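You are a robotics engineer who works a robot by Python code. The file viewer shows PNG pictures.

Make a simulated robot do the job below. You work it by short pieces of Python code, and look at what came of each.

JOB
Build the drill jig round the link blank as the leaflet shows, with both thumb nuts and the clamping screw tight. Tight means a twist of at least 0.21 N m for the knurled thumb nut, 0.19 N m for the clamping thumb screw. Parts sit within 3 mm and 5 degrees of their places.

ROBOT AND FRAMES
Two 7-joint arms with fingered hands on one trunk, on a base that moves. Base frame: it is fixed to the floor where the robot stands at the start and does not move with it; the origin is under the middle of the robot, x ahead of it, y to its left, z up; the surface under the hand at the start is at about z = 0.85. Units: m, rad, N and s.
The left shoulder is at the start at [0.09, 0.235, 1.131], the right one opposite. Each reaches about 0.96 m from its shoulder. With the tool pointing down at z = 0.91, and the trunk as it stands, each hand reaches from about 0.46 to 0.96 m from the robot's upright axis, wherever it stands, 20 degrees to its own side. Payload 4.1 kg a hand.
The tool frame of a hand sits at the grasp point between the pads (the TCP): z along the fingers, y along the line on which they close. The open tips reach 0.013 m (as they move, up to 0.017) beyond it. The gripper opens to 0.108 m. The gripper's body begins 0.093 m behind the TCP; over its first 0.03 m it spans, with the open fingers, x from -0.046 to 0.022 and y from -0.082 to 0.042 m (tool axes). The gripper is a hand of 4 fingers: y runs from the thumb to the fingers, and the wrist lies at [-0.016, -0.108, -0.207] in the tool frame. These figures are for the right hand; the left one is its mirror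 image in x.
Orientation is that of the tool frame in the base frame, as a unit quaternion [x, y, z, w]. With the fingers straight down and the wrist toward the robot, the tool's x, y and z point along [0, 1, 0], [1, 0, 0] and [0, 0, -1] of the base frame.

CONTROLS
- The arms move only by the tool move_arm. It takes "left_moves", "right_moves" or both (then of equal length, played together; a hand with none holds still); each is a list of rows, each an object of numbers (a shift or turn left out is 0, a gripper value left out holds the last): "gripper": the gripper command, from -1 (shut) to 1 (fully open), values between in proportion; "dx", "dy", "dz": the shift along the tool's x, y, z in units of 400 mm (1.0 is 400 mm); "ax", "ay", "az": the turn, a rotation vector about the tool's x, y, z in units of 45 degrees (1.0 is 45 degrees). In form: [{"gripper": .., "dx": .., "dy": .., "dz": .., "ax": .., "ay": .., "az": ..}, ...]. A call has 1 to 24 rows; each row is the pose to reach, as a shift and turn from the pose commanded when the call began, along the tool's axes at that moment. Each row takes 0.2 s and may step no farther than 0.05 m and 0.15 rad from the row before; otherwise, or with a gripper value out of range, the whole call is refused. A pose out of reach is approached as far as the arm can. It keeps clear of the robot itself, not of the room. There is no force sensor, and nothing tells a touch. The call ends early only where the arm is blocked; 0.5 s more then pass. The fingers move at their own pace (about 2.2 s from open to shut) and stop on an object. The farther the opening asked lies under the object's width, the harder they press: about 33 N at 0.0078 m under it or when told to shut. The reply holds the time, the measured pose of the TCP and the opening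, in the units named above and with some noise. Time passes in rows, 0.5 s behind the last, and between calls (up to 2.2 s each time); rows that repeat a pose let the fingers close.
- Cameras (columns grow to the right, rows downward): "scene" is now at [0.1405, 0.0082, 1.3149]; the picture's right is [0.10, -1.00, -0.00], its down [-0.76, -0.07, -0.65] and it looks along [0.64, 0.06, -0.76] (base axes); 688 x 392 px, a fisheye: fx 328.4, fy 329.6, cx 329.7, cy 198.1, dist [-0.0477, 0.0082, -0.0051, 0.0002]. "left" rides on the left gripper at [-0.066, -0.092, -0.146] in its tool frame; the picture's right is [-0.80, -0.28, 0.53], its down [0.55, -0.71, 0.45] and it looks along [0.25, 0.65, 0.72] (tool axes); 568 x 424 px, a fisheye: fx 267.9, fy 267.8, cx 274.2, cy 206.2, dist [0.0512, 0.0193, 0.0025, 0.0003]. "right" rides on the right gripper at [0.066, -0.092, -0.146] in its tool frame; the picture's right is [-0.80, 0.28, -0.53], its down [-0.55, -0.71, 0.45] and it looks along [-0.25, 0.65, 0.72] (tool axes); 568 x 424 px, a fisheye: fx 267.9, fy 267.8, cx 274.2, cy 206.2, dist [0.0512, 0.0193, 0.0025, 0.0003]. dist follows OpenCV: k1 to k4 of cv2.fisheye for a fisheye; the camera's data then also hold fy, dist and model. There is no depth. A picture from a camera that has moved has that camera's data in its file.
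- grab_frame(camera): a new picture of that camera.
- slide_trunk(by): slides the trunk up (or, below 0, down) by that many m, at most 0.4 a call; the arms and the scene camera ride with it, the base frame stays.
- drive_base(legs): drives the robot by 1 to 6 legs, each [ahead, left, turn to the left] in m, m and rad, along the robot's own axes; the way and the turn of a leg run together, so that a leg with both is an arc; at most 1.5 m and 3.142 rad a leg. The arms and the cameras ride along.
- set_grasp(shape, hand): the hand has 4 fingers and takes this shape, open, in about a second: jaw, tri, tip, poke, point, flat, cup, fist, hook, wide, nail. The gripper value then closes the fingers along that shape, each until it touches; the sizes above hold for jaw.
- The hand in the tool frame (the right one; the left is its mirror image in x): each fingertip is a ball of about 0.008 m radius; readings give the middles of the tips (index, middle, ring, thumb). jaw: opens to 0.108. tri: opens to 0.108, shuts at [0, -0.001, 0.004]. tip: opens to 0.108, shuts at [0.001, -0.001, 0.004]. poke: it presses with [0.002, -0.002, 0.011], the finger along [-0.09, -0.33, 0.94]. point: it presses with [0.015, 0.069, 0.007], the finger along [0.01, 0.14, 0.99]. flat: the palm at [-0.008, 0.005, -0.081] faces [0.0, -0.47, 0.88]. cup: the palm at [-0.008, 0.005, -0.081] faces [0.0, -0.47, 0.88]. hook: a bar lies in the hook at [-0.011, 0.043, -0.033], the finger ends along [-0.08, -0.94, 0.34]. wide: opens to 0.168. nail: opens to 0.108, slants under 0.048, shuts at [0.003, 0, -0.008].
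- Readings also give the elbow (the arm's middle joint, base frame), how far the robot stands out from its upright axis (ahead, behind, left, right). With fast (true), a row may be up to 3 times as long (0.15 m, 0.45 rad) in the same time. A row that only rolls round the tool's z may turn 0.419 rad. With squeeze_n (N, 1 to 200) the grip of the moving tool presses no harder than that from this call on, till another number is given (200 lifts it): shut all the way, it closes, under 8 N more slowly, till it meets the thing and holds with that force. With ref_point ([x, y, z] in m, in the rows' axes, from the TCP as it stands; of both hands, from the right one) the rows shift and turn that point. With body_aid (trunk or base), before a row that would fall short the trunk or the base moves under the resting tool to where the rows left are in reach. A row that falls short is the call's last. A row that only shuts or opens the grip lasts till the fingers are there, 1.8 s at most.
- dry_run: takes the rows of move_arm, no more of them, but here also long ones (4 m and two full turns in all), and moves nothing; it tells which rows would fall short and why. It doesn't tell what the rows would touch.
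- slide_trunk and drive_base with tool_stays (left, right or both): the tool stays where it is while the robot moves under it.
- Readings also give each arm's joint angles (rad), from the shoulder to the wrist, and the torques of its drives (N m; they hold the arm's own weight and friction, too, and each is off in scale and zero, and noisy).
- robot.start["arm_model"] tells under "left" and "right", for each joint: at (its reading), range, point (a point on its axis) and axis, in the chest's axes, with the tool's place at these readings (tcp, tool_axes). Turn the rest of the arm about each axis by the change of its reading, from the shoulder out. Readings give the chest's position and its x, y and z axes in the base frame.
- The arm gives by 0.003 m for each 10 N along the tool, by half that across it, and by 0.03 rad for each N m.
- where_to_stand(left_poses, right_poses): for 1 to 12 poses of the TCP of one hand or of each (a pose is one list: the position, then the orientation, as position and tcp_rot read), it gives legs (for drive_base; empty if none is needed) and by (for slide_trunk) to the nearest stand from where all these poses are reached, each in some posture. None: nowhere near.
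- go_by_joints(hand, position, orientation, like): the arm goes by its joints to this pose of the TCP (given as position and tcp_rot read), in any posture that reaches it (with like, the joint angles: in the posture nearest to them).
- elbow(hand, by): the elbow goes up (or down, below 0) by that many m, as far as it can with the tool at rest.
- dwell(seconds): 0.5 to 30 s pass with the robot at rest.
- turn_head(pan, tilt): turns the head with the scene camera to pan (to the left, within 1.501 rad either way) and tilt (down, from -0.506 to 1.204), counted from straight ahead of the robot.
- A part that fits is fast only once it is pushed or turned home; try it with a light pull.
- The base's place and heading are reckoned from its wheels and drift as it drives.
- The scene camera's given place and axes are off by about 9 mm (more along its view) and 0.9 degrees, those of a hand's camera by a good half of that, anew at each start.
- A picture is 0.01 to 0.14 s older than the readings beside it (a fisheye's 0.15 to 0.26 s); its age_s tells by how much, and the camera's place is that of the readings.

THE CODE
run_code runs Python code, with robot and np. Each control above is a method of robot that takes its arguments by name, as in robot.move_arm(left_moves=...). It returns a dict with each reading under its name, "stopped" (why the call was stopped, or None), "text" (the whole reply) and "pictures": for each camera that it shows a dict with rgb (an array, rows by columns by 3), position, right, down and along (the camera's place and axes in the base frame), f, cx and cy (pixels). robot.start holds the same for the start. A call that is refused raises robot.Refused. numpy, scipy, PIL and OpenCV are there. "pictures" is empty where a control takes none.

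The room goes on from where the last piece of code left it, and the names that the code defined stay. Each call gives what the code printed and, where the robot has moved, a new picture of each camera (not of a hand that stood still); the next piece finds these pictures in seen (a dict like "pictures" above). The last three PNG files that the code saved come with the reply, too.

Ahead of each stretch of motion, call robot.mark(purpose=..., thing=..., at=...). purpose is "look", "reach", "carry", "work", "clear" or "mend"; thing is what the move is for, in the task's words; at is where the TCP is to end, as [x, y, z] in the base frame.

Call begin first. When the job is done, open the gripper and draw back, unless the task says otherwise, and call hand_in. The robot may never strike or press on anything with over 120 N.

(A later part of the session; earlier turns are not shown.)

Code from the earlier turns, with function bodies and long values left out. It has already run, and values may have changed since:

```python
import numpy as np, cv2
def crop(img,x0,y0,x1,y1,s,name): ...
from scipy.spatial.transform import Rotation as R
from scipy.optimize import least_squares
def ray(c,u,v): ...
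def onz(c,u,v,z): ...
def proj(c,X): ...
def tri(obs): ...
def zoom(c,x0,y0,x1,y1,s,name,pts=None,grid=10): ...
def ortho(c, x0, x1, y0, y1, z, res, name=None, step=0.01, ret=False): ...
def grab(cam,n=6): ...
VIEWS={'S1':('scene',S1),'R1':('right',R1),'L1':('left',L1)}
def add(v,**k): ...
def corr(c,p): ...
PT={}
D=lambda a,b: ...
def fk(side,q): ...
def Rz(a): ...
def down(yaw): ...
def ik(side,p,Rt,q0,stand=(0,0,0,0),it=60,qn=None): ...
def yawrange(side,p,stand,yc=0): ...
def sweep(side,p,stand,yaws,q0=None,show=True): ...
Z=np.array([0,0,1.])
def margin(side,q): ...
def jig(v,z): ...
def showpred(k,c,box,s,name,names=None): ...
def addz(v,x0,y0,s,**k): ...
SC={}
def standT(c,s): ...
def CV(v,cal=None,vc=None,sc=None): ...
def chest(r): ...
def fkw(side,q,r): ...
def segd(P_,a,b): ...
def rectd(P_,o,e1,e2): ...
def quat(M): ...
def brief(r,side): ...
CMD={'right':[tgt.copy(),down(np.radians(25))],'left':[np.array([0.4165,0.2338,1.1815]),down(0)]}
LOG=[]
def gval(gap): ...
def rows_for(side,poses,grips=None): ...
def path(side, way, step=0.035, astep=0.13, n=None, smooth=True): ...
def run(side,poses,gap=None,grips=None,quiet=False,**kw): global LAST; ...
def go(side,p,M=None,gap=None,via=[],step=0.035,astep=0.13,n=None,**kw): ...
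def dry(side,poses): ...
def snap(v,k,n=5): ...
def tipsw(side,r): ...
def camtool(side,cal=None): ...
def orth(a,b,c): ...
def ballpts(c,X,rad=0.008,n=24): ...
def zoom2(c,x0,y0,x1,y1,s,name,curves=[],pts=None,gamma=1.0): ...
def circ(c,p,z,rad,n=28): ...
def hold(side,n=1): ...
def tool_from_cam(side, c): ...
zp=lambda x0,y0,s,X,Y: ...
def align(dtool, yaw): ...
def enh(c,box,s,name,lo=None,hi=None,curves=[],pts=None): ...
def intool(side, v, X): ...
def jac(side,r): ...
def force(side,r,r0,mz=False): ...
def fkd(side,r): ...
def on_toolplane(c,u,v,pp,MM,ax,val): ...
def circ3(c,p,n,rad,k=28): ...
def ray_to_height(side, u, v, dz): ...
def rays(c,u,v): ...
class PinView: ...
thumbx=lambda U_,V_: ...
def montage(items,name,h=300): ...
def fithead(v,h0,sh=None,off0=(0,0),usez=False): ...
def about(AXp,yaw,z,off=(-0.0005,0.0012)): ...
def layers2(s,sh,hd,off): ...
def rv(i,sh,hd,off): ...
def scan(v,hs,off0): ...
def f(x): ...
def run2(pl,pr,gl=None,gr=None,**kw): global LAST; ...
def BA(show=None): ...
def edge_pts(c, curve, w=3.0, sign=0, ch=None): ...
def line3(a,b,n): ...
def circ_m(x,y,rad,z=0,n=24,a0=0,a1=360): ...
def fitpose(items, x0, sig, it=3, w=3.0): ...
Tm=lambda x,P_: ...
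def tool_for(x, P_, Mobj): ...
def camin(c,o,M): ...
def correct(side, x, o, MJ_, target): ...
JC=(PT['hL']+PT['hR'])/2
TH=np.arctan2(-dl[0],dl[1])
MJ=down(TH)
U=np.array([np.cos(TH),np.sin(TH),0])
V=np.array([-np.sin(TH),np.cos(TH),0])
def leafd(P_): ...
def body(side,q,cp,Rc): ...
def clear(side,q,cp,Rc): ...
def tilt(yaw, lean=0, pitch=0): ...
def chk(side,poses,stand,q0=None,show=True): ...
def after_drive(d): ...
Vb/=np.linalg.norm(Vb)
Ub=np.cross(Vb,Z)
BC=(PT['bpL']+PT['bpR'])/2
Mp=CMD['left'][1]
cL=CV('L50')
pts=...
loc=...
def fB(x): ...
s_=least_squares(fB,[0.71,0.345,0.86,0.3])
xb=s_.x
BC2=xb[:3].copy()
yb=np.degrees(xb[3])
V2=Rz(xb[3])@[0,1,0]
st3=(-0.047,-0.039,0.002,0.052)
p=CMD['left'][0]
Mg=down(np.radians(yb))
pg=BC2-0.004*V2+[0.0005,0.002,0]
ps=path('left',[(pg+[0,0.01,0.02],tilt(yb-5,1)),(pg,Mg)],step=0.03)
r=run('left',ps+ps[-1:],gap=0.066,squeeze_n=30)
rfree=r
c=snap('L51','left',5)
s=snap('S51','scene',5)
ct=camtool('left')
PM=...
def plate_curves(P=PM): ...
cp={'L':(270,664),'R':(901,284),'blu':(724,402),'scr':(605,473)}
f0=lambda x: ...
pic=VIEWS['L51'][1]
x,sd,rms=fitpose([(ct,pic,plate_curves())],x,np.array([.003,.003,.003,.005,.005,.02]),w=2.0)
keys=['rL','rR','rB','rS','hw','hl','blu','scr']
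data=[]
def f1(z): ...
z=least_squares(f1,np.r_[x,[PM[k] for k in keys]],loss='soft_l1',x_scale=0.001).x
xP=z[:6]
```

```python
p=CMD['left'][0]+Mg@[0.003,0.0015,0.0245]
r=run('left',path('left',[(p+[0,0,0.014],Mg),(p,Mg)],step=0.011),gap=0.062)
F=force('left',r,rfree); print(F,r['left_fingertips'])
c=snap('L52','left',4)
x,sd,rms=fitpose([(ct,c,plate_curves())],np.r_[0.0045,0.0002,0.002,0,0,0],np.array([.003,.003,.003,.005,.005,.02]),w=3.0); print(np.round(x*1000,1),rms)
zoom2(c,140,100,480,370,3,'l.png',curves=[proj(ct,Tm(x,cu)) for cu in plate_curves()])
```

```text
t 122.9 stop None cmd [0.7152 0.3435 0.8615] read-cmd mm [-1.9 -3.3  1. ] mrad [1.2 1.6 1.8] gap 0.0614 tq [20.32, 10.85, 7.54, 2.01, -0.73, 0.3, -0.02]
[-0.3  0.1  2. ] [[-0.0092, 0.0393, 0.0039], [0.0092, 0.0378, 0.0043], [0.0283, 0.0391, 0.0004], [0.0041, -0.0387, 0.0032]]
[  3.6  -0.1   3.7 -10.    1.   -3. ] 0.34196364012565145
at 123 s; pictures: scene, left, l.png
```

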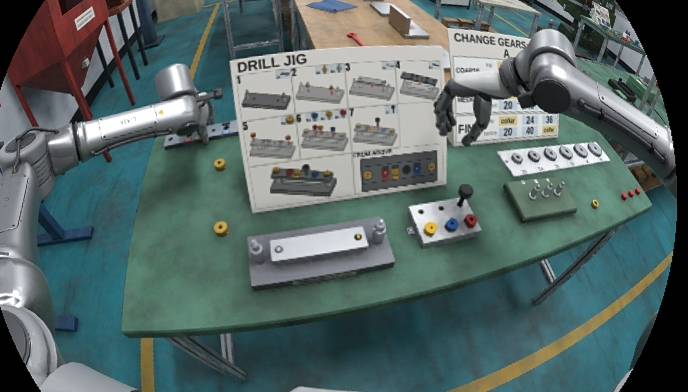

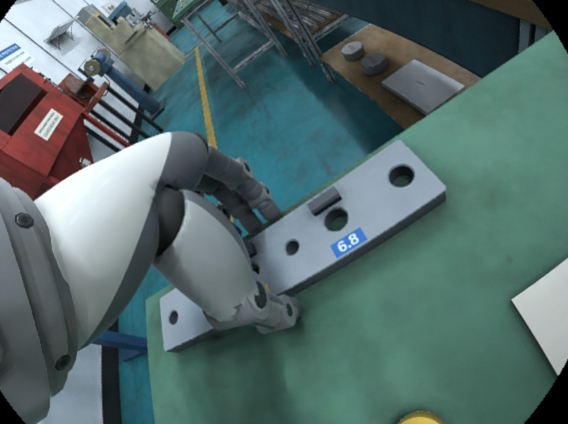

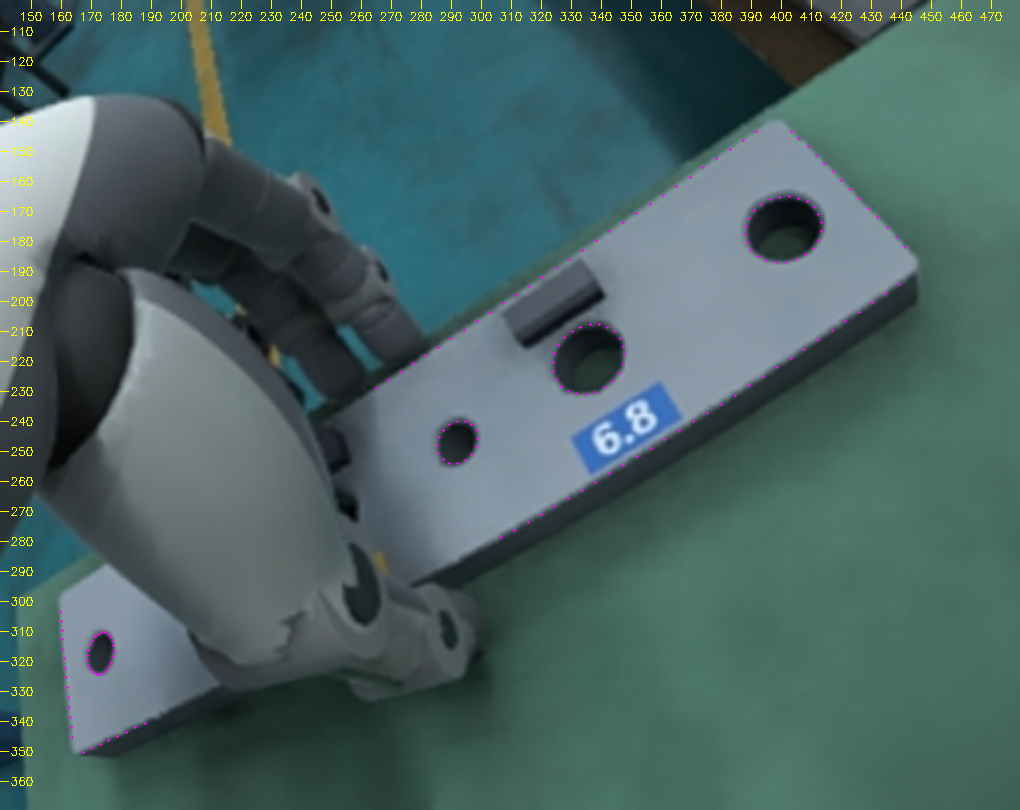

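```python
p=CMD['left'][0]+[0,0,-0.0015]
r=run('left',[(p,Mg)]); F1=force('left',r,rfree)
r=run('left',hold('left',2),grips=[-1,-1],squeeze_n=30); print(F1,force('left',r,rfree),r['left_fingertips'])
robot.mark(purpose='carry',thing='bush plate',at=[0.393,0.004,0.92])
r=run('left',[(p+[0,0,h],Mg) for h in(0.003,0.008,0.016,0.025,0.025)]); print(force('left',r,rfree),r['left_fingertips'])
c=snap('L53','left',4); s=snap('S53','scene',4)
x,sd,rms=fitpose([(ct,c,plate_curves())],np.r_[0.004,0.0,0.002,0,0,0],np.array([.004,.004,.004,.05,.05,.05]),w=4.0,it=4); print(np.round(x*1000,1),rms)
zoom2(c,140,100,480,370,3,'l.png',curves=[proj(ct,Tm(x,cu)) for cu in plate_curves()])
zoom2(s,120,60,260,190,7,'s.png')
```

```text
t 123.3 stop None cmd [0.7152 0.3435 0.86  ] read-cmd mm [-1.7 -3.3  2.2] mrad [ 1.6 -1.2  1.8] gap 0.0618 tq [18.6, 10.13, 6.65, 1.62, -0.36, 0.38, -0.06]
t 124.2 stop None cmd [0.7152 0.3435 0.86  ] read-cmd mm [ 0.4 -3.   3.5] mrad [ 0.4 -2.8  1.8] gap 0.0501 tq [18.89, 10.02, 6.04, 2.23, -0.06, 0.09, -0.18]
[-2.   0.1  5.8] [1.7 0.4 4.4] [[-0.0087, 0.0319, 0.004], [0.0107, 0.0316, 0.0038], [0.0284, 0.0298, 0.0007], [0.0038, -0.0344, 0.0026]]
t 125.7 stop None cmd [0.7152 0.3435 0.885 ] read-cmd mm [-2.  -3.7  0.1] mrad [-0.4  2.8  1.8] gap 0.0348 tq [24.18, 12.23, 9.82, 1.82, -1.47, 0.59, -0.05]
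[-0.6  0.1 -3.5] [[-0.0084, 0.0259, 0.0037], [0.0095, 0.0269, 0.0039], [0.028, 0.0274, 0.0002], [0.0016, -0.0298, 0.0023]]
[  4.   -0.7   3.9  -8.6  -7.4 -10.4] 0.36591065528283584
at 126 s; pictures: scene, left, l.png, s.png
```

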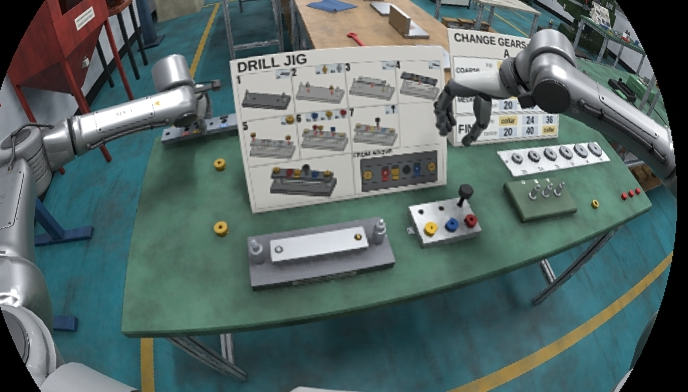

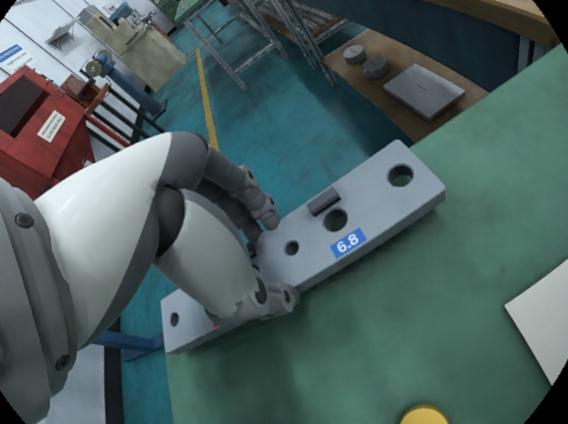

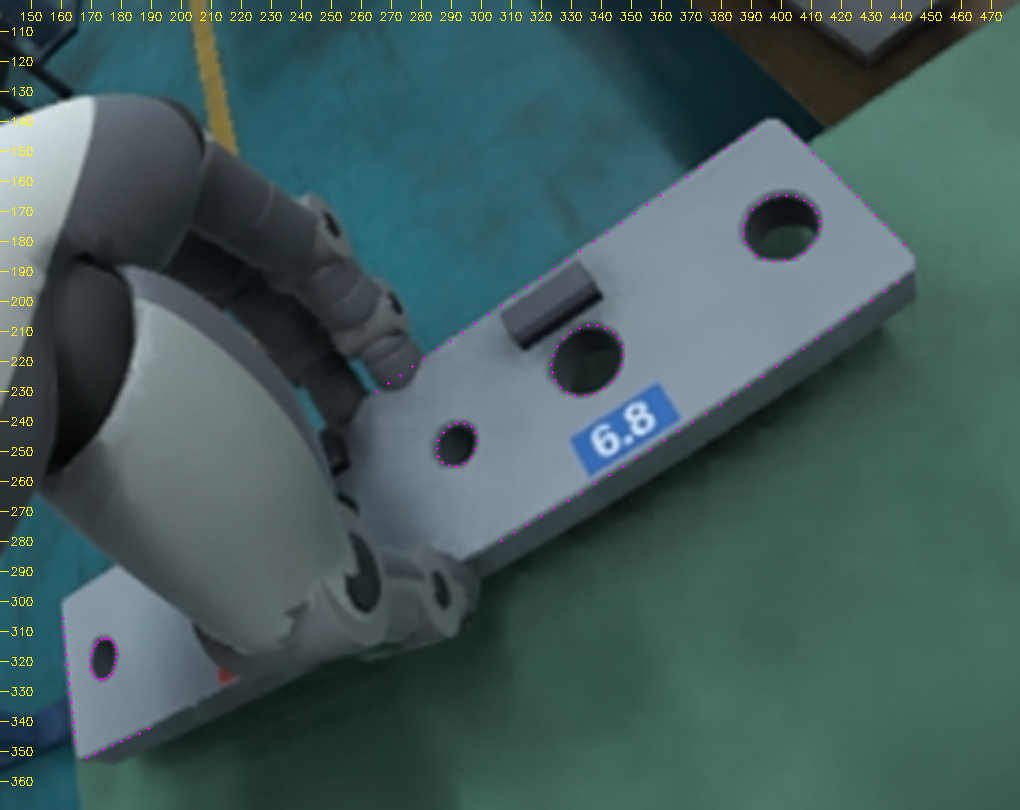

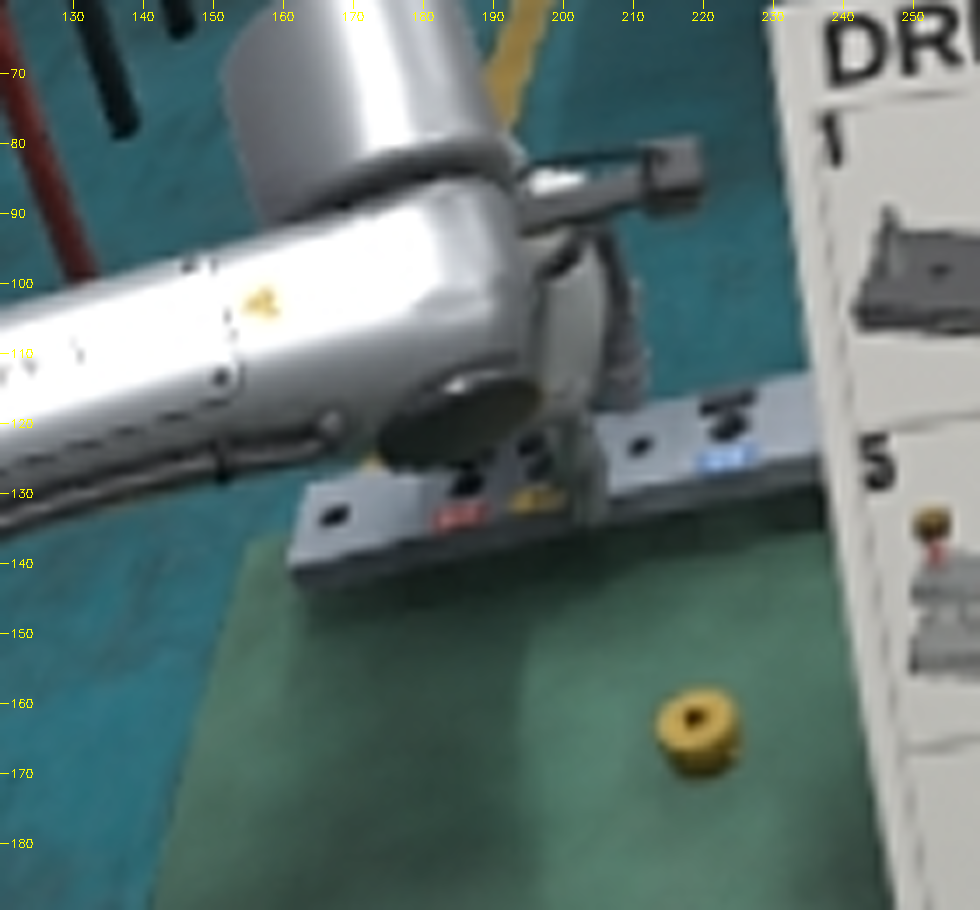

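```python
p=CMD['left'][0]; p1=p+V*0.02-U*0.01+[0,0,0.03]
q=None
for dxb in(0,0.04,0.08,0.12,0.15):
    q=chk('left',[(p1-[dxb,0,0],Mg)],(st3[0]-dxb,st3[1],st3[2],st3[3]),q)
r=run('left',path('left',[(p1,Mg)],step=0.014))
b0=r['robot x, y, heading']
r=robot.drive_base(legs=[[-0.15,0,0]]); LAST=r; print(r['text'])
```

```text
[0.7   0.36  0.915] err 0.0000 [(0.059, 'cam'), (0.079, 'wrist')] [ 1.13  1.18 -1.29  1.66  0.89 -1.05  1.26]
[0.66  0.36  0.915] err 0.0000 [(0.054, 'cam'), (0.099, 'wrist')] [ 1.12  1.18 -1.27  1.66  0.88 -1.06  1.26]
[0.62  0.36  0.915] err 0.0000 [(0.064, 'cam'), (0.124, 'wrist')] [ 1.11  1.18 -1.26  1.66  0.88 -1.07  1.25]
[0.58  0.36  0.915] err 0.0000 [(0.084, 'cam'), (0.138, 'palm')] [ 1.1   1.17 -1.25  1.66  0.88 -1.07  1.25]
[0.55  0.36  0.915] err 0.0000 [(0.103, 'cam'), (0.147, 'palm')] [ 1.1   1.17 -1.24  1.66  0.88 -1.08  1.24]
t 127.0 stop None cmd [0.6998 0.3597 0.915 ] read-cmd mm [-0.7 -1.5  0.5] mrad [-0.4  2.8  1.8] gap 0.0348 tq [24.11, 12.41, 9.83, 1.01, -1.43, 0.64, -0.1]
time_s: 129.0
left_position: [0.5479, 0.3593, 0.9165]
left_tcp_rot: [0.586, 0.81, -0.002, -0.001]
left_finger_gap: 0.0348
left_shape: jaw
left_fingertips: [[-0.0089, 0.0257, 0.0033], [0.0112, 0.0261, 0.0039], [0.0278, 0.0269, 0.002], [0.0016, -0.0298, 0.0023]]
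left_joint angles: [1.143, 1.19, -1.297, 1.682, 0.887, -1.063, 1.279]
left_joint torques: [24.01, 13.26, 10.2, 1.79, -1.46, 0.48, -0.03]
left_elbow: [0.1311, 0.4938, 1.1658]
right_position: [0.4132, -0.2216, 1.0205]
right_tcp_rot: [0.325, 0.946, -0.001, -0.001]
right_finger_gap: 0.0249
right_shape: jaw
right_fingertips: [[0.0095, 0.0209, 0.0034], [-0.0092, 0.0208, 0.0043], [-0.0271, 0.0216, 0.0004], [-0.001, -0.021, 0.0047]]
right_joint angles: [1.26, 1.274, -1.103, 2.129, 1.494, -0.939, 0.279]
right_joint torques: [16.95, 8.17, 10.06, 0.54, -1.05, 0.98, 0.07]
right_elbow: [0.1279, -0.5787, 1.2172]
trunk travel left (down, up): [-0.677, 0.263]
robot x, y, heading: [-0.1977, -0.0374, 0.005]
stands out: [0.812, 0.289, 0.609, 0.608]
chest position: [-0.1914, -0.0375, 1.1697]
chest axes: [[1.0, 0.007, -0.0055], [-0.007, 1.0, -0.0005], [0.0055, 0.0006, 1.0]]
head pan, tilt: [0.096, 0.864]
at 129 s; pictures: scene, right, left
```

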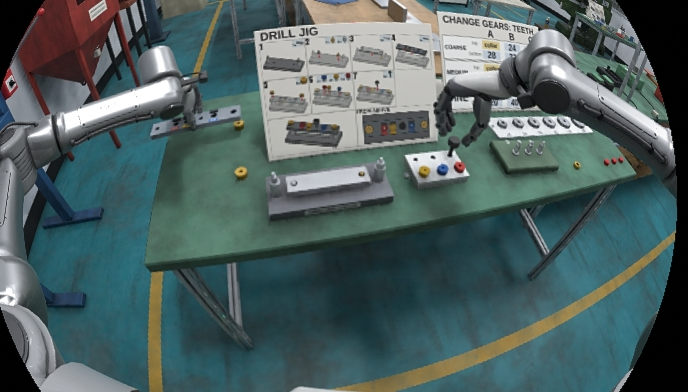

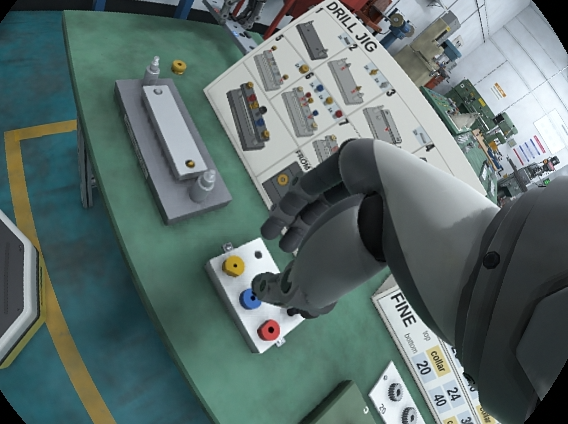

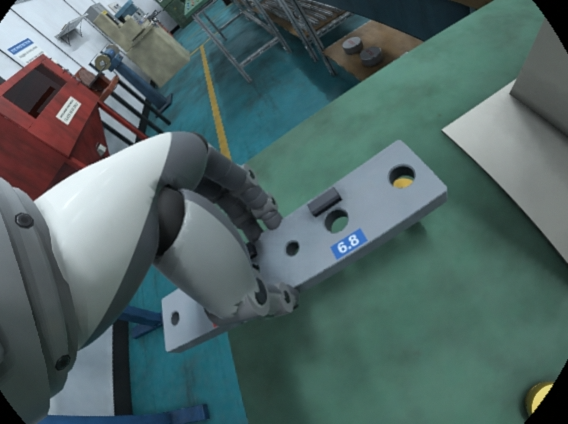

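```python
CUR=4; SC[3]=np.zeros(3)
c=snap('L54','left',6); s=snap('S54','scene',6); rr=snap('R54','right',6)
for s_,cc in(('left',c),('right',rr)):
    p_,M_=tool_from_cam(s_,cc); CMD[s_]=[p_-[0,0,0.0008],Rz(0.0045)@CMD[s_][1]]
    print(s_,p_,LAST[s_+'_position'],np.round(R.from_matrix(M_@CMD[s_][1].T).as_rotvec()*1000,1))
x,sd,rms=fitpose([(ct,c,plate_curves())],x,np.array([.004,.004,.004,.05,.05,.05]),w=3.0,it=3); print(np.round(x*1000,1),rms); xP=x
names=['nutF','nutN','stL','stR','bFL','bFR','bNL','bNR','yel','blu','red','scr','rkFL','rkNL','rkNR']
zoom2(s,225,110,485,230,4.5 if 0 else 4,'s.png',pts=[proj(CV('S54'),PT[n]) for n in names])
zoom2(rr,105,45,305,365,3,'r.png',pts=[proj(CV('R54'),PT[n]) for n in names])
```

```text
left [0.5478 0.3588 0.9145] [0.5479, 0.3593, 0.9165] [-0.4  4.5 -1.2]
right [ 0.413  -0.2224  1.0196] [0.4132, -0.2216, 1.0205] [ 1.3  3.8 -3.4]
[  3.7  -0.9   3.9  -3.7 -13.5   0.7] 0.3924774211105544
at 129 s; pictures: s.png, r.png
```

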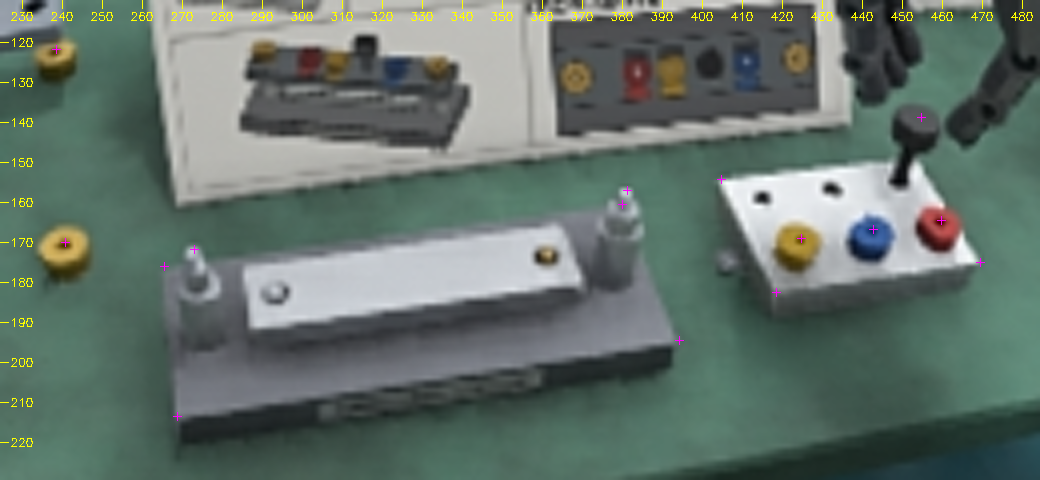

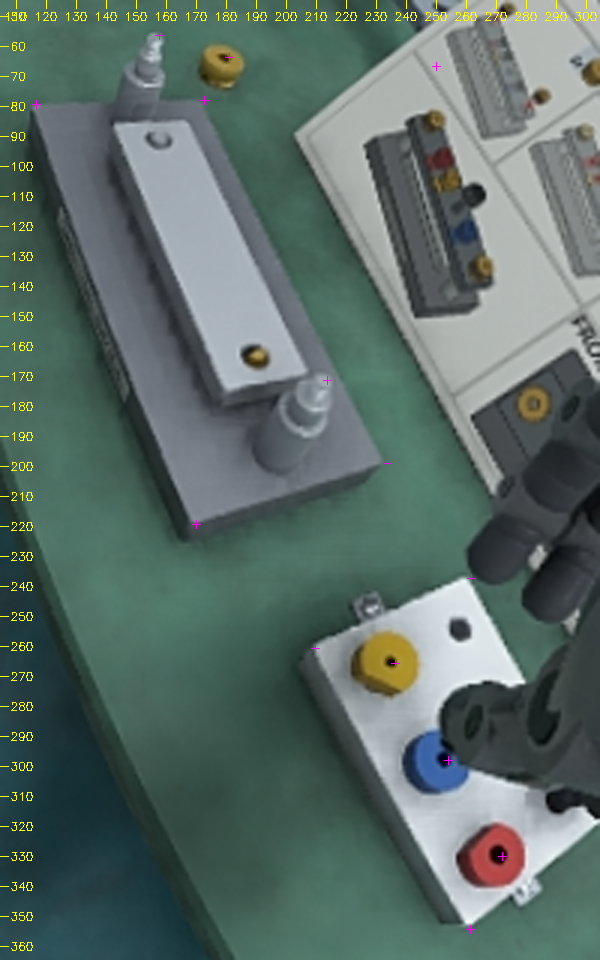

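```python
addz('S54',225,110,4,nutF=(54,52,0.5),nutN=(63,245,0.5),bNL=(178,418,0.5),bNR=(674,342,0.5),rkFL=(719,181,0.5),rkNL=(775,292,0.5),rkNR=(978,262,0.6),yel=(799,240,0.5),blu=(871,231,0.5),red=(939,222,0.5))
addz('R54',105,45,3,nutN=(223,58,0.5),yel=(390,662),red=(498,854),rkFL=(467,576,0.5),rkNL=(311,647,0.5),rkNR=(468,926,0.6),bNR=(191,522,0.5),bFR=(382,462,0.5),bNL=(31,102,0.6))
BA(['nutF','nutN','stL','stR','hL','hR','yel','blu','red','scr','bFL','bFR','bNL','bNR'])
import types
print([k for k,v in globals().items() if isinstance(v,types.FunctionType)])
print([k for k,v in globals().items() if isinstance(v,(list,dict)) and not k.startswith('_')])
print(JC,MJ,TH)
```

```text
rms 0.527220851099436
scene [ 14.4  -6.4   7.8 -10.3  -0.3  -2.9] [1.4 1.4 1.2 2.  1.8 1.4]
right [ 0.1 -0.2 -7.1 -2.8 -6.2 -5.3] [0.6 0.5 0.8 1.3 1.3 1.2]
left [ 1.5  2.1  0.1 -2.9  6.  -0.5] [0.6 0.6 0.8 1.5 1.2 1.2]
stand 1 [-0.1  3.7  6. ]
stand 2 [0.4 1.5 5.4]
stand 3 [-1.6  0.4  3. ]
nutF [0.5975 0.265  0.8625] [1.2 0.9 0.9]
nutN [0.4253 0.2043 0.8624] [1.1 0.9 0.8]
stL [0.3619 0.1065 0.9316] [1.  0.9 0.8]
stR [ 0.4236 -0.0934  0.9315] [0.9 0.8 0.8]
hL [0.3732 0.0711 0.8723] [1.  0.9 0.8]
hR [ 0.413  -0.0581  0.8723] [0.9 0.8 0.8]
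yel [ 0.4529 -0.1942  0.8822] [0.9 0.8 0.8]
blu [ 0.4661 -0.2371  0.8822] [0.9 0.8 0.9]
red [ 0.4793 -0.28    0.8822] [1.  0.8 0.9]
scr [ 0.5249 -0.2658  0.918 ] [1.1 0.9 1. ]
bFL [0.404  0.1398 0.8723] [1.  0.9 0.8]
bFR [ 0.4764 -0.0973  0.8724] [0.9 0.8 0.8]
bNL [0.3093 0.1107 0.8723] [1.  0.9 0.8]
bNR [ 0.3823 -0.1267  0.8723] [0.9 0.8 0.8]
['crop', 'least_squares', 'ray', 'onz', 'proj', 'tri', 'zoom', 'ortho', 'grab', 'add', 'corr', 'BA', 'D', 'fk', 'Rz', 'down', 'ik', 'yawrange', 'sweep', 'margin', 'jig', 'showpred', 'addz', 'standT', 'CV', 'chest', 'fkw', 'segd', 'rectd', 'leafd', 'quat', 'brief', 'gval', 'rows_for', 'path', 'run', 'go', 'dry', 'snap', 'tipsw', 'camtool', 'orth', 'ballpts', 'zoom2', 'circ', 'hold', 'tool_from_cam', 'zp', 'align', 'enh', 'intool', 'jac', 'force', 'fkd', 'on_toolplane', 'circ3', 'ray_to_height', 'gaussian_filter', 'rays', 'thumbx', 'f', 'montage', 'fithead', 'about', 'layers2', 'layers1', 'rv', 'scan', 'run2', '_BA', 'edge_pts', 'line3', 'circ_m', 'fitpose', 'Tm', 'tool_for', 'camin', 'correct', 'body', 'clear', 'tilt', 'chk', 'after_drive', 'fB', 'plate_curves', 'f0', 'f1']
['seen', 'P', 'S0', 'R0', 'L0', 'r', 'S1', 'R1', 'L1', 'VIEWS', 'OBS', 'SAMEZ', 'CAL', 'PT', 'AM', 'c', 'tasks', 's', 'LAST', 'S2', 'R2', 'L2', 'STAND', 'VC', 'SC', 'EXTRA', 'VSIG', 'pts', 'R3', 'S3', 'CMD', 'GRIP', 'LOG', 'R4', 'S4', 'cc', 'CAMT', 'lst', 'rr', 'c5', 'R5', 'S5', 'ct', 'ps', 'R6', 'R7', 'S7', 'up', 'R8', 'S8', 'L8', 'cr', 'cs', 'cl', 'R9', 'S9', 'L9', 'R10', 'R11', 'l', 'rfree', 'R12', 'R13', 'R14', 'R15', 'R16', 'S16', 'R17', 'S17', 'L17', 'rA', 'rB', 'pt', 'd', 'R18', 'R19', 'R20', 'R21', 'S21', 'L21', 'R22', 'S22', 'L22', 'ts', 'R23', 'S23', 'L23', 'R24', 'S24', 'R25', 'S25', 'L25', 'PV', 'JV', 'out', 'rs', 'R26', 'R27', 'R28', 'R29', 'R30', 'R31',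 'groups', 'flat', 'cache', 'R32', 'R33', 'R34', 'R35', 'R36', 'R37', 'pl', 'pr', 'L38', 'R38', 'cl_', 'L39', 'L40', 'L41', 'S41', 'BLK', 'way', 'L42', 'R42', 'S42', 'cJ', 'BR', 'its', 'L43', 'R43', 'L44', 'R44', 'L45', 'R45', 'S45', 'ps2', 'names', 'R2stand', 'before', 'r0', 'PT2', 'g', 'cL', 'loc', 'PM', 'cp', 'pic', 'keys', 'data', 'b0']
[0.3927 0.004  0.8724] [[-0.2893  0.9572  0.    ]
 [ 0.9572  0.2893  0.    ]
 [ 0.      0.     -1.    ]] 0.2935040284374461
at 129 s; pictures: none, as the robot has not moved
```

```python
JC=(PT['stL']+PT['stR'])/2; JC[2]=0.8723; dv=PT['stL']-PT['stR']; TH=np.arctan2(-dv[0],dv[1]); U=Rz(TH)@[1,0,0]; V=Rz(TH)@[0,1,0]; MJ=np.stack([V,U,-Z],1)
print(JC,np.degrees(TH),np.linalg.norm(dv))
ph,Mh=tool_for(xP,JC+[0,0,0.0595+0.010+0.012],MJ)
uv=lambda u,v,z: U*u+V*v+Z*z
print(ph,ph@U,ph@V,CMD['left'][0]@U,CMD['left'][0]@V)
way=[(uv(0.47,0.175,0.955),Mh),(uv(0.41,0.13,0.968),Mh),(uv(0.38,0.05,0.968),Mh),(ph+V*0.03+Z*0.008,Mh),(ph,Mh)]
ps=path('left',way,step=0.03); print(len(ps))
robot.mark(purpose='carry',thing='bush plate',at=(ph-[0,0,0.035]).tolist())
d=dry('left',ps)
if 'every row' in d['text']:
    r=run('left',ps+ps[-1:]); rfree=r
    c=snap('L55','left',6); s=snap('S55','scene',5); rr=snap('R55','right',6)
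    zoom2(c,130,110,480,410,3,'l.png'); zoom2(rr,105,20,265,230,5,'r.png')
```

```text
[0.3928 0.0065 0.8723] 17.173110317812363 0.20922119430802064
[0.3948 0.0032 0.9577] 0.3781463701931493 -0.11350011929921568 0.6293498460466413 0.18101848563279832
18
every row is in reach
left fingertips at the last pose, as now bent (base frame): [[0.422, 0.002, 0.956], [0.416, 0.02, 0.956], [0.412, 0.038, 0.959], [0.365, -0.004, 0.957]]
t 134.1 stop None cmd [0.3948 0.0032 0.9577] read-cmd mm [-1.  -0.4  1.3] mrad [-3.5  3.8 -1. ] gap 0.0351 tq [23.49, 6.34, 9.29, 2.08, -1.71, -0.44, -0.07]
at 134 s; pictures: scene, left, l.png, r.png
```

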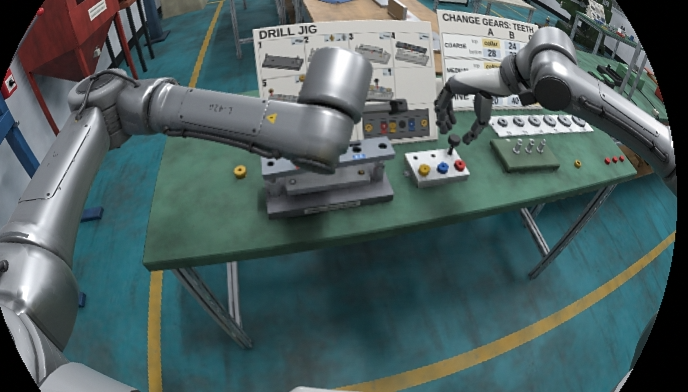

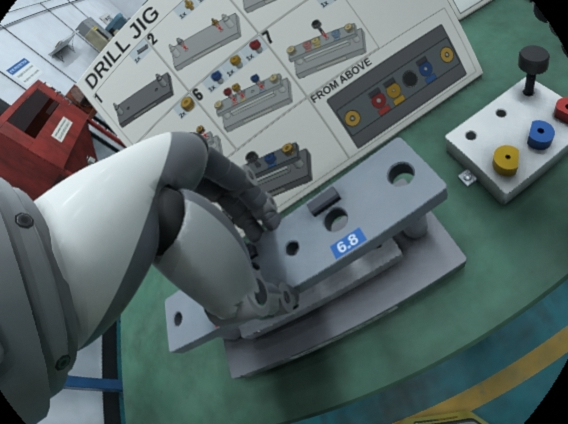

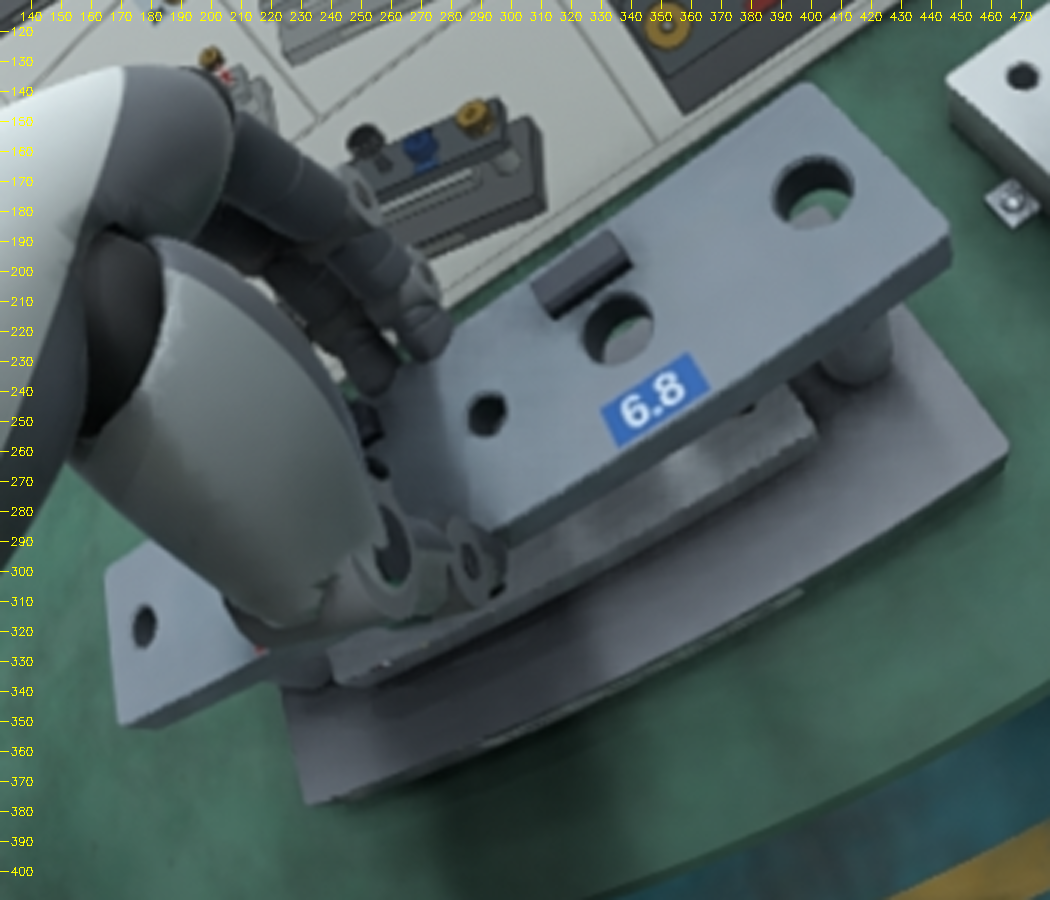

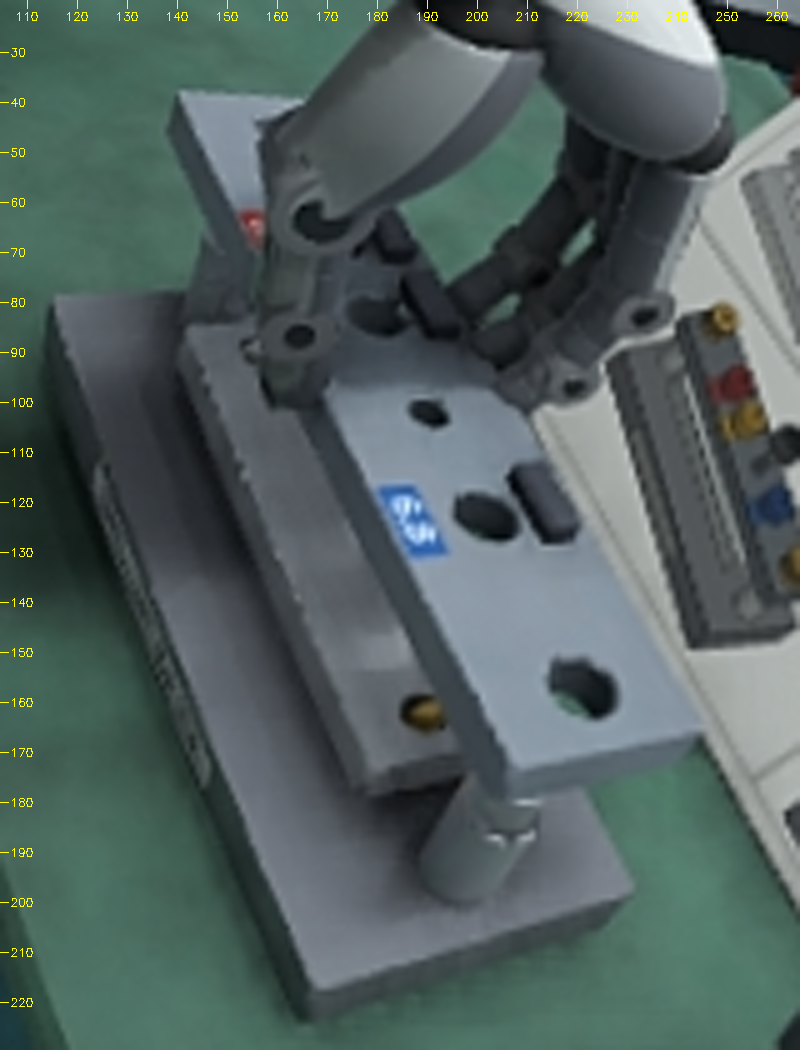

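```python
for n in['bFL','bFR','bNL','bNR','stL','stR','hL','hR']: print(n,np.round(MJ.T@(PT[n]-JC)*1000,1))
HW,HL=0.0495,0.124
def base_curves(which):
    D_={'near':line3([-HL+0.004,-HW,0],[HL-0.004,-HW,0],50),'far':line3([-HL+0.004,HW,0],[HL-0.004,HW,0],50),'right':line3([-HL,-HW+0.004,0],[-HL,HW-0.004,0],24),'left':line3([HL,-HW+0.004,0],[HL,HW-0.004,0],24)}
    return [D_[k][a:b] for k,a,b in which]
def pil(xc,rs):
    return [circ_m(xc,0,0.004,-0.0595,16),circ_m(xc,0,rs,-0.046,20),circ_m(xc,0,0.011,-0.034,24),circ_m(xc,0,0.011,0,24)]
cR=camin(CV('R54'),JC,MJ); wR=[('near',0,50),('right',0,24),('far',0,8),('far',14,50),('left',0,8),('left',17,24)]
xb4,sd,rms=fitpose([(cR,VIEWS['R54'][1],base_curves(wR))],np.zeros(6),np.array([.002,.002,.0005,.003,.003,.005]),w=2.0); print('base R54',np.round(xb4*1000,1),rms)
zoom2(VIEWS['R54'][1],105,45,245,235,6,'a.png',curves=[proj(cR,Tm(xb4,cu)) for cu in base_curves(wR)+pil(0.1045,0.006)+pil(-0.1045,0.008)])
cR5=camin(CV('R55'),JC,MJ); wR5=[('near',0,50),('right',0,24),('far',0,5),('left',0,7)]
xb5,sd,rms=fitpose([(cR5,VIEWS['R55'][1],base_curves(wR5))],xb4,np.array([.002,.002,.002,.003,.003,.005]),w=2.5); print('base R55',np.round(xb5*1000,1),rms)
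cL5=camin(CV('L55'),JC,MJ); wL5=[('near',0,50),('right',0,9),('left',0,10)]
xbl,sd,rms=fitpose([(cL5,VIEWS['L55'][1],base_curves(wL5))],np.zeros(6),np.array([.002,.002,.002,.003,.003,.005]),w=3); print('base L55',np.round(xbl*1000,1),np.round(sd*1000,1),rms)
x,sd,rms=fitpose([(ct,VIEWS['L55'][1],plate_curves())],xP+[0,0,0.001,0,-0.02,0],np.array([.004,.004,.004,.05,.05,.05]),w=4.0,it=4); print('plate in tool',np.round(x*1000,1),rms); xP=x
zoom2(VIEWS['L55'][1],150,125,480,390,3,'l.png',curves=[proj(cL5,Tm(xbl,cu)) for cu in base_curves(wL5)+pil(0.1045,0.006)[3:]+pil(-0.1045,0.008)[3:]]+[proj(ct,Tm(xP,cu)) for cu in plate_curves()])
```

```text
bFL [124.   50.1  -0. ]
bFR [-123.9   49.2   -0.1]
bNL [124.2 -49.   -0. ]
bNR [-124.2  -49.3    0. ]
stL [104.6  -0.  -59.3]
stR [-104.6   -0.   -59.2]
hL [67.4  0.4 -0. ]
hR [-67.7   0.3   0. ]
base R54 [-1.1  0.7  0.1  2.3  3.4  0.6] 0.17900454588665166
base R55 [-0.6 -1.1 -0.9  2.4  4.3  1.6] 0.2436289115342758
base L55 [ 2.   0.5 -1.6 -0.   0.5  2.7] [0.2 0.1 0.3 3.  3.  1. ] 0.3743370537179004
plate in tool [  3.6  -0.8   4.3  -0.7 -39.9   0.2] 0.42801847194711784
at 134 s; pictures: a.png, l.png
```

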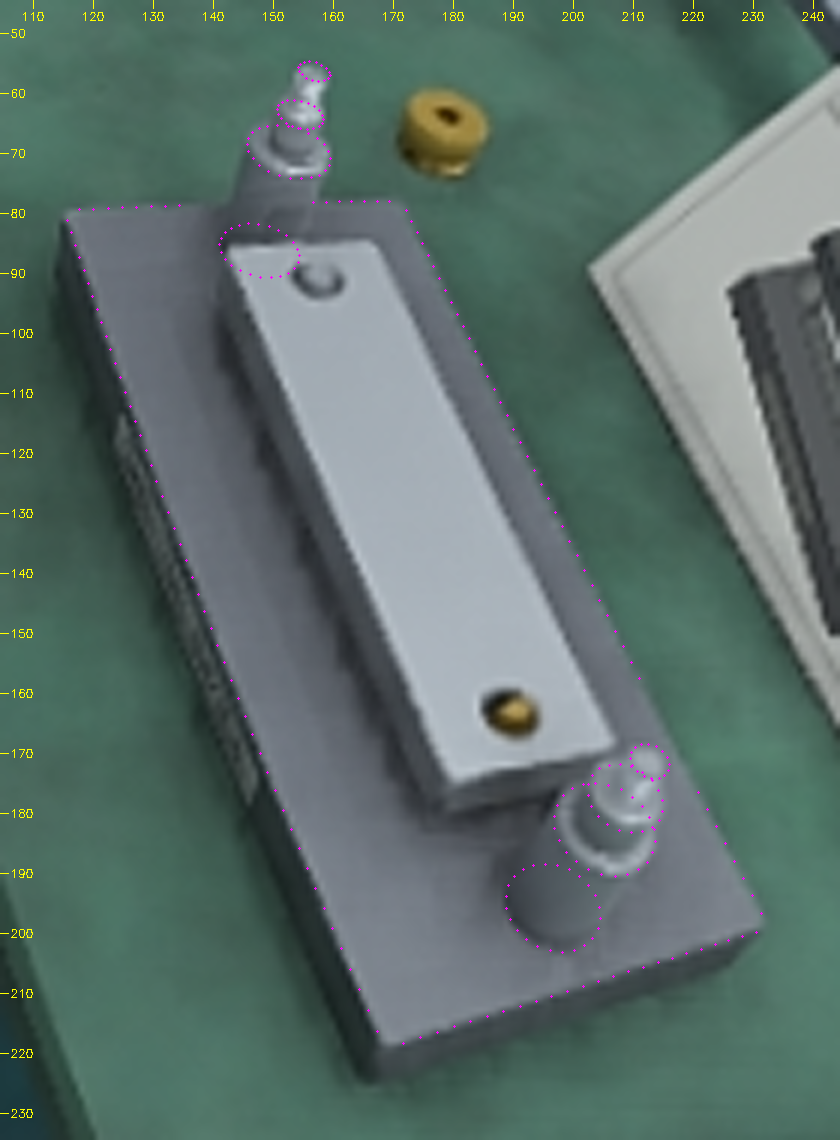

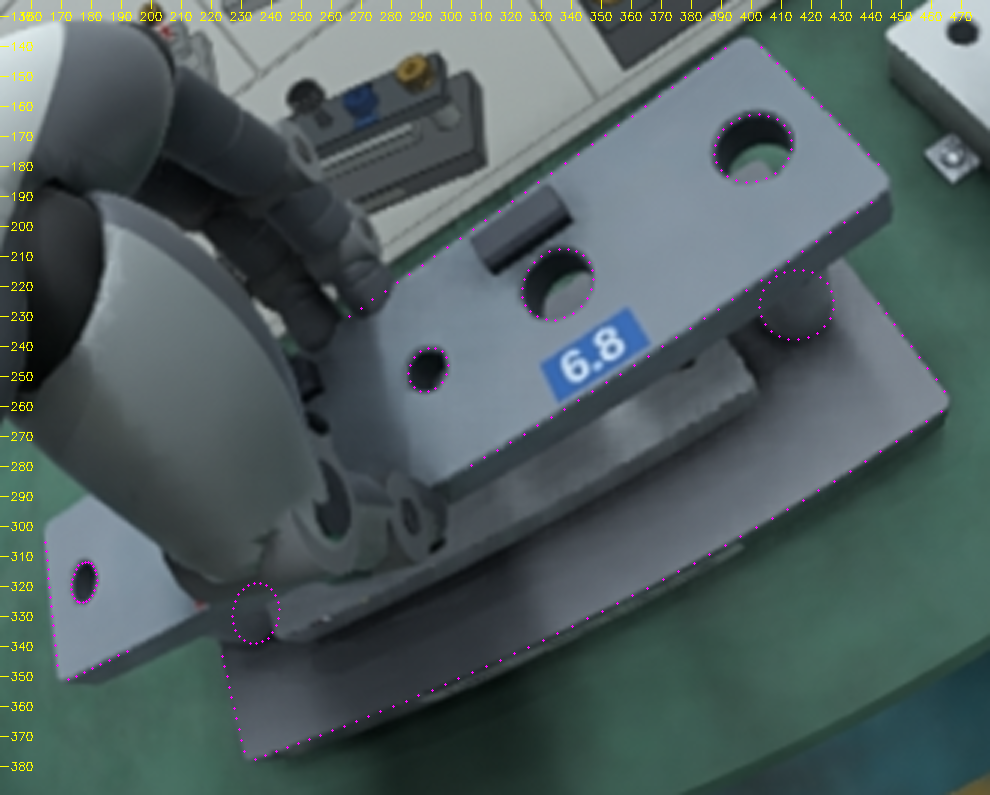

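```python
def rebase(cam,x):  # camera in the frame of the fitted thing
    return camin(cam,x[:3],R.from_rotvec(x[3:]).as_matrix())
def plate_curvesR(P=PM):
    return [circ_m(P['R'],0,P['rR']),circ_m(P['blu'],0,P['rB']),circ_m(P['scr'],0,P['rS'],n=16),line3([-0.115,-P['hw'],0],[-0.015,-P['hw'],0],30),line3([-0.115,P['hw'],0],[-0.065,P['hw'],0],14),
            line3([-P['hl'],-0.02,0],[-P['hl'],0.02,0],14),line3([P['hl'],-0.02,0],[P['hl'],0.005,0],8),line3([0.065,-P['hw'],0],[0.117,-P['hw'],0],10)]
def plate_rel(vl,vr,xb_l,xb_r,x0=None):
    cl=camin(CV(vl),JC,MJ); cr=camin(CV(vr),JC,MJ)
    xl,sd,rms=fitpose([(cl,VIEWS[vl][1],base_curves(wL5))],xb_l,np.array([.002,.002,.002,.003,.003,.005]),w=3); cl=rebase(cl,xl)
    xr,sd,rms2=fitpose([(cr,VIEWS[vr][1],base_curves(wR5))],xb_r,np.array([.002,.002,.002,.003,.003,.005]),w=2.5); cr=rebase(cr,xr)
    xt,sd,rms3=fitpose([(ct,VIEWS[vl][1],plate_curves())],xP if x0 is None else x0,np.array([.004,.004,.004,.05,.05,.05]),w=4.0,it=4)
    A=np.stack([ct['right'],ct['down'],ct['along']],1); B=np.stack([cl['right'],cl['down'],cl['along']],1); Q=B@A.T
    x1=np.r_[cl['position']+Q@(xt[:3]-ct['position']),R.from_matrix(Q@R.from_rotvec(xt[3:]).as_matrix()).as_rotvec()]
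    x2,sd,rms4=fitpose([(cr,VIEWS[vr][1],plate_curvesR())],x1,np.array([.003,.003,.001,.01,.01,.03]),w=2.5)
    x3,sd,rms5=fitpose([(cl,VIEWS[vl][1],plate_curves()),(cr,VIEWS[vr][1],plate_curvesR())],x1,np.array([.003,.003,.003,.03,.03,.03]),w=2.5)
    print('in tool',np.round(xt*1000,1),'rms',np.round([rms,rms2,rms3,rms4,rms5],2))
    for nm,xx in(('left',x1),('right',x2),('both',x3)): print(nm,np.round(xx*1000,1),'holeL',np.round((Tm(xx,np.array([0.1043,0,0.012]))-[0.1043,0,0])*1000,1),'holeR',np.round((Tm(xx,np.array([-0.1043,0,0.012]))+[0.1043,0,0])*1000,1))
    zoom2(VIEWS[vr][1],105,20,265,230,5,'r.png',curves=[proj(cr,Tm(x3,cu)) for cu in plate_curvesR()]+[proj(cr,cu) for cu in base_curves(wR5)])
    zoom2(VIEWS[vl][1],130,110,490,410,3,'l.png',curves=[proj(cl,Tm(x3,cu)) for cu in plate_curves()]+[proj(cl,cu) for cu in base_curves(wL5)])
    return x1,x2,x3,xt,xl,xr
x1,x2,x3,xP,xbl,xb5=plate_rel('L55','R55',xbl,xb5)
```

```text
in tool [  3.6  -0.8   4.4  -1.  -39.6   0.2] rms [0.3  0.28 0.42 0.27 0.39]
left [ -0.8   0.3 -81.4   7.1 -27.8  -3.6] holeL [ -1.2  -0.2 -66.5] holeR [ -1.1   0.6 -72.4]
right [ -0.2   0.1 -81.9   9.9 -31.3  -3. ] holeL [ -0.7  -0.3 -66.6] holeR [ -0.5   0.3 -73.2]
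both [ -0.5   0.  -81.9  14.9 -33.3  -0.8] holeL [ -1.   -0.2 -66.5] holeR [ -0.9  -0.  -73.4]
at 134 s; pictures: r.png, l.png
```

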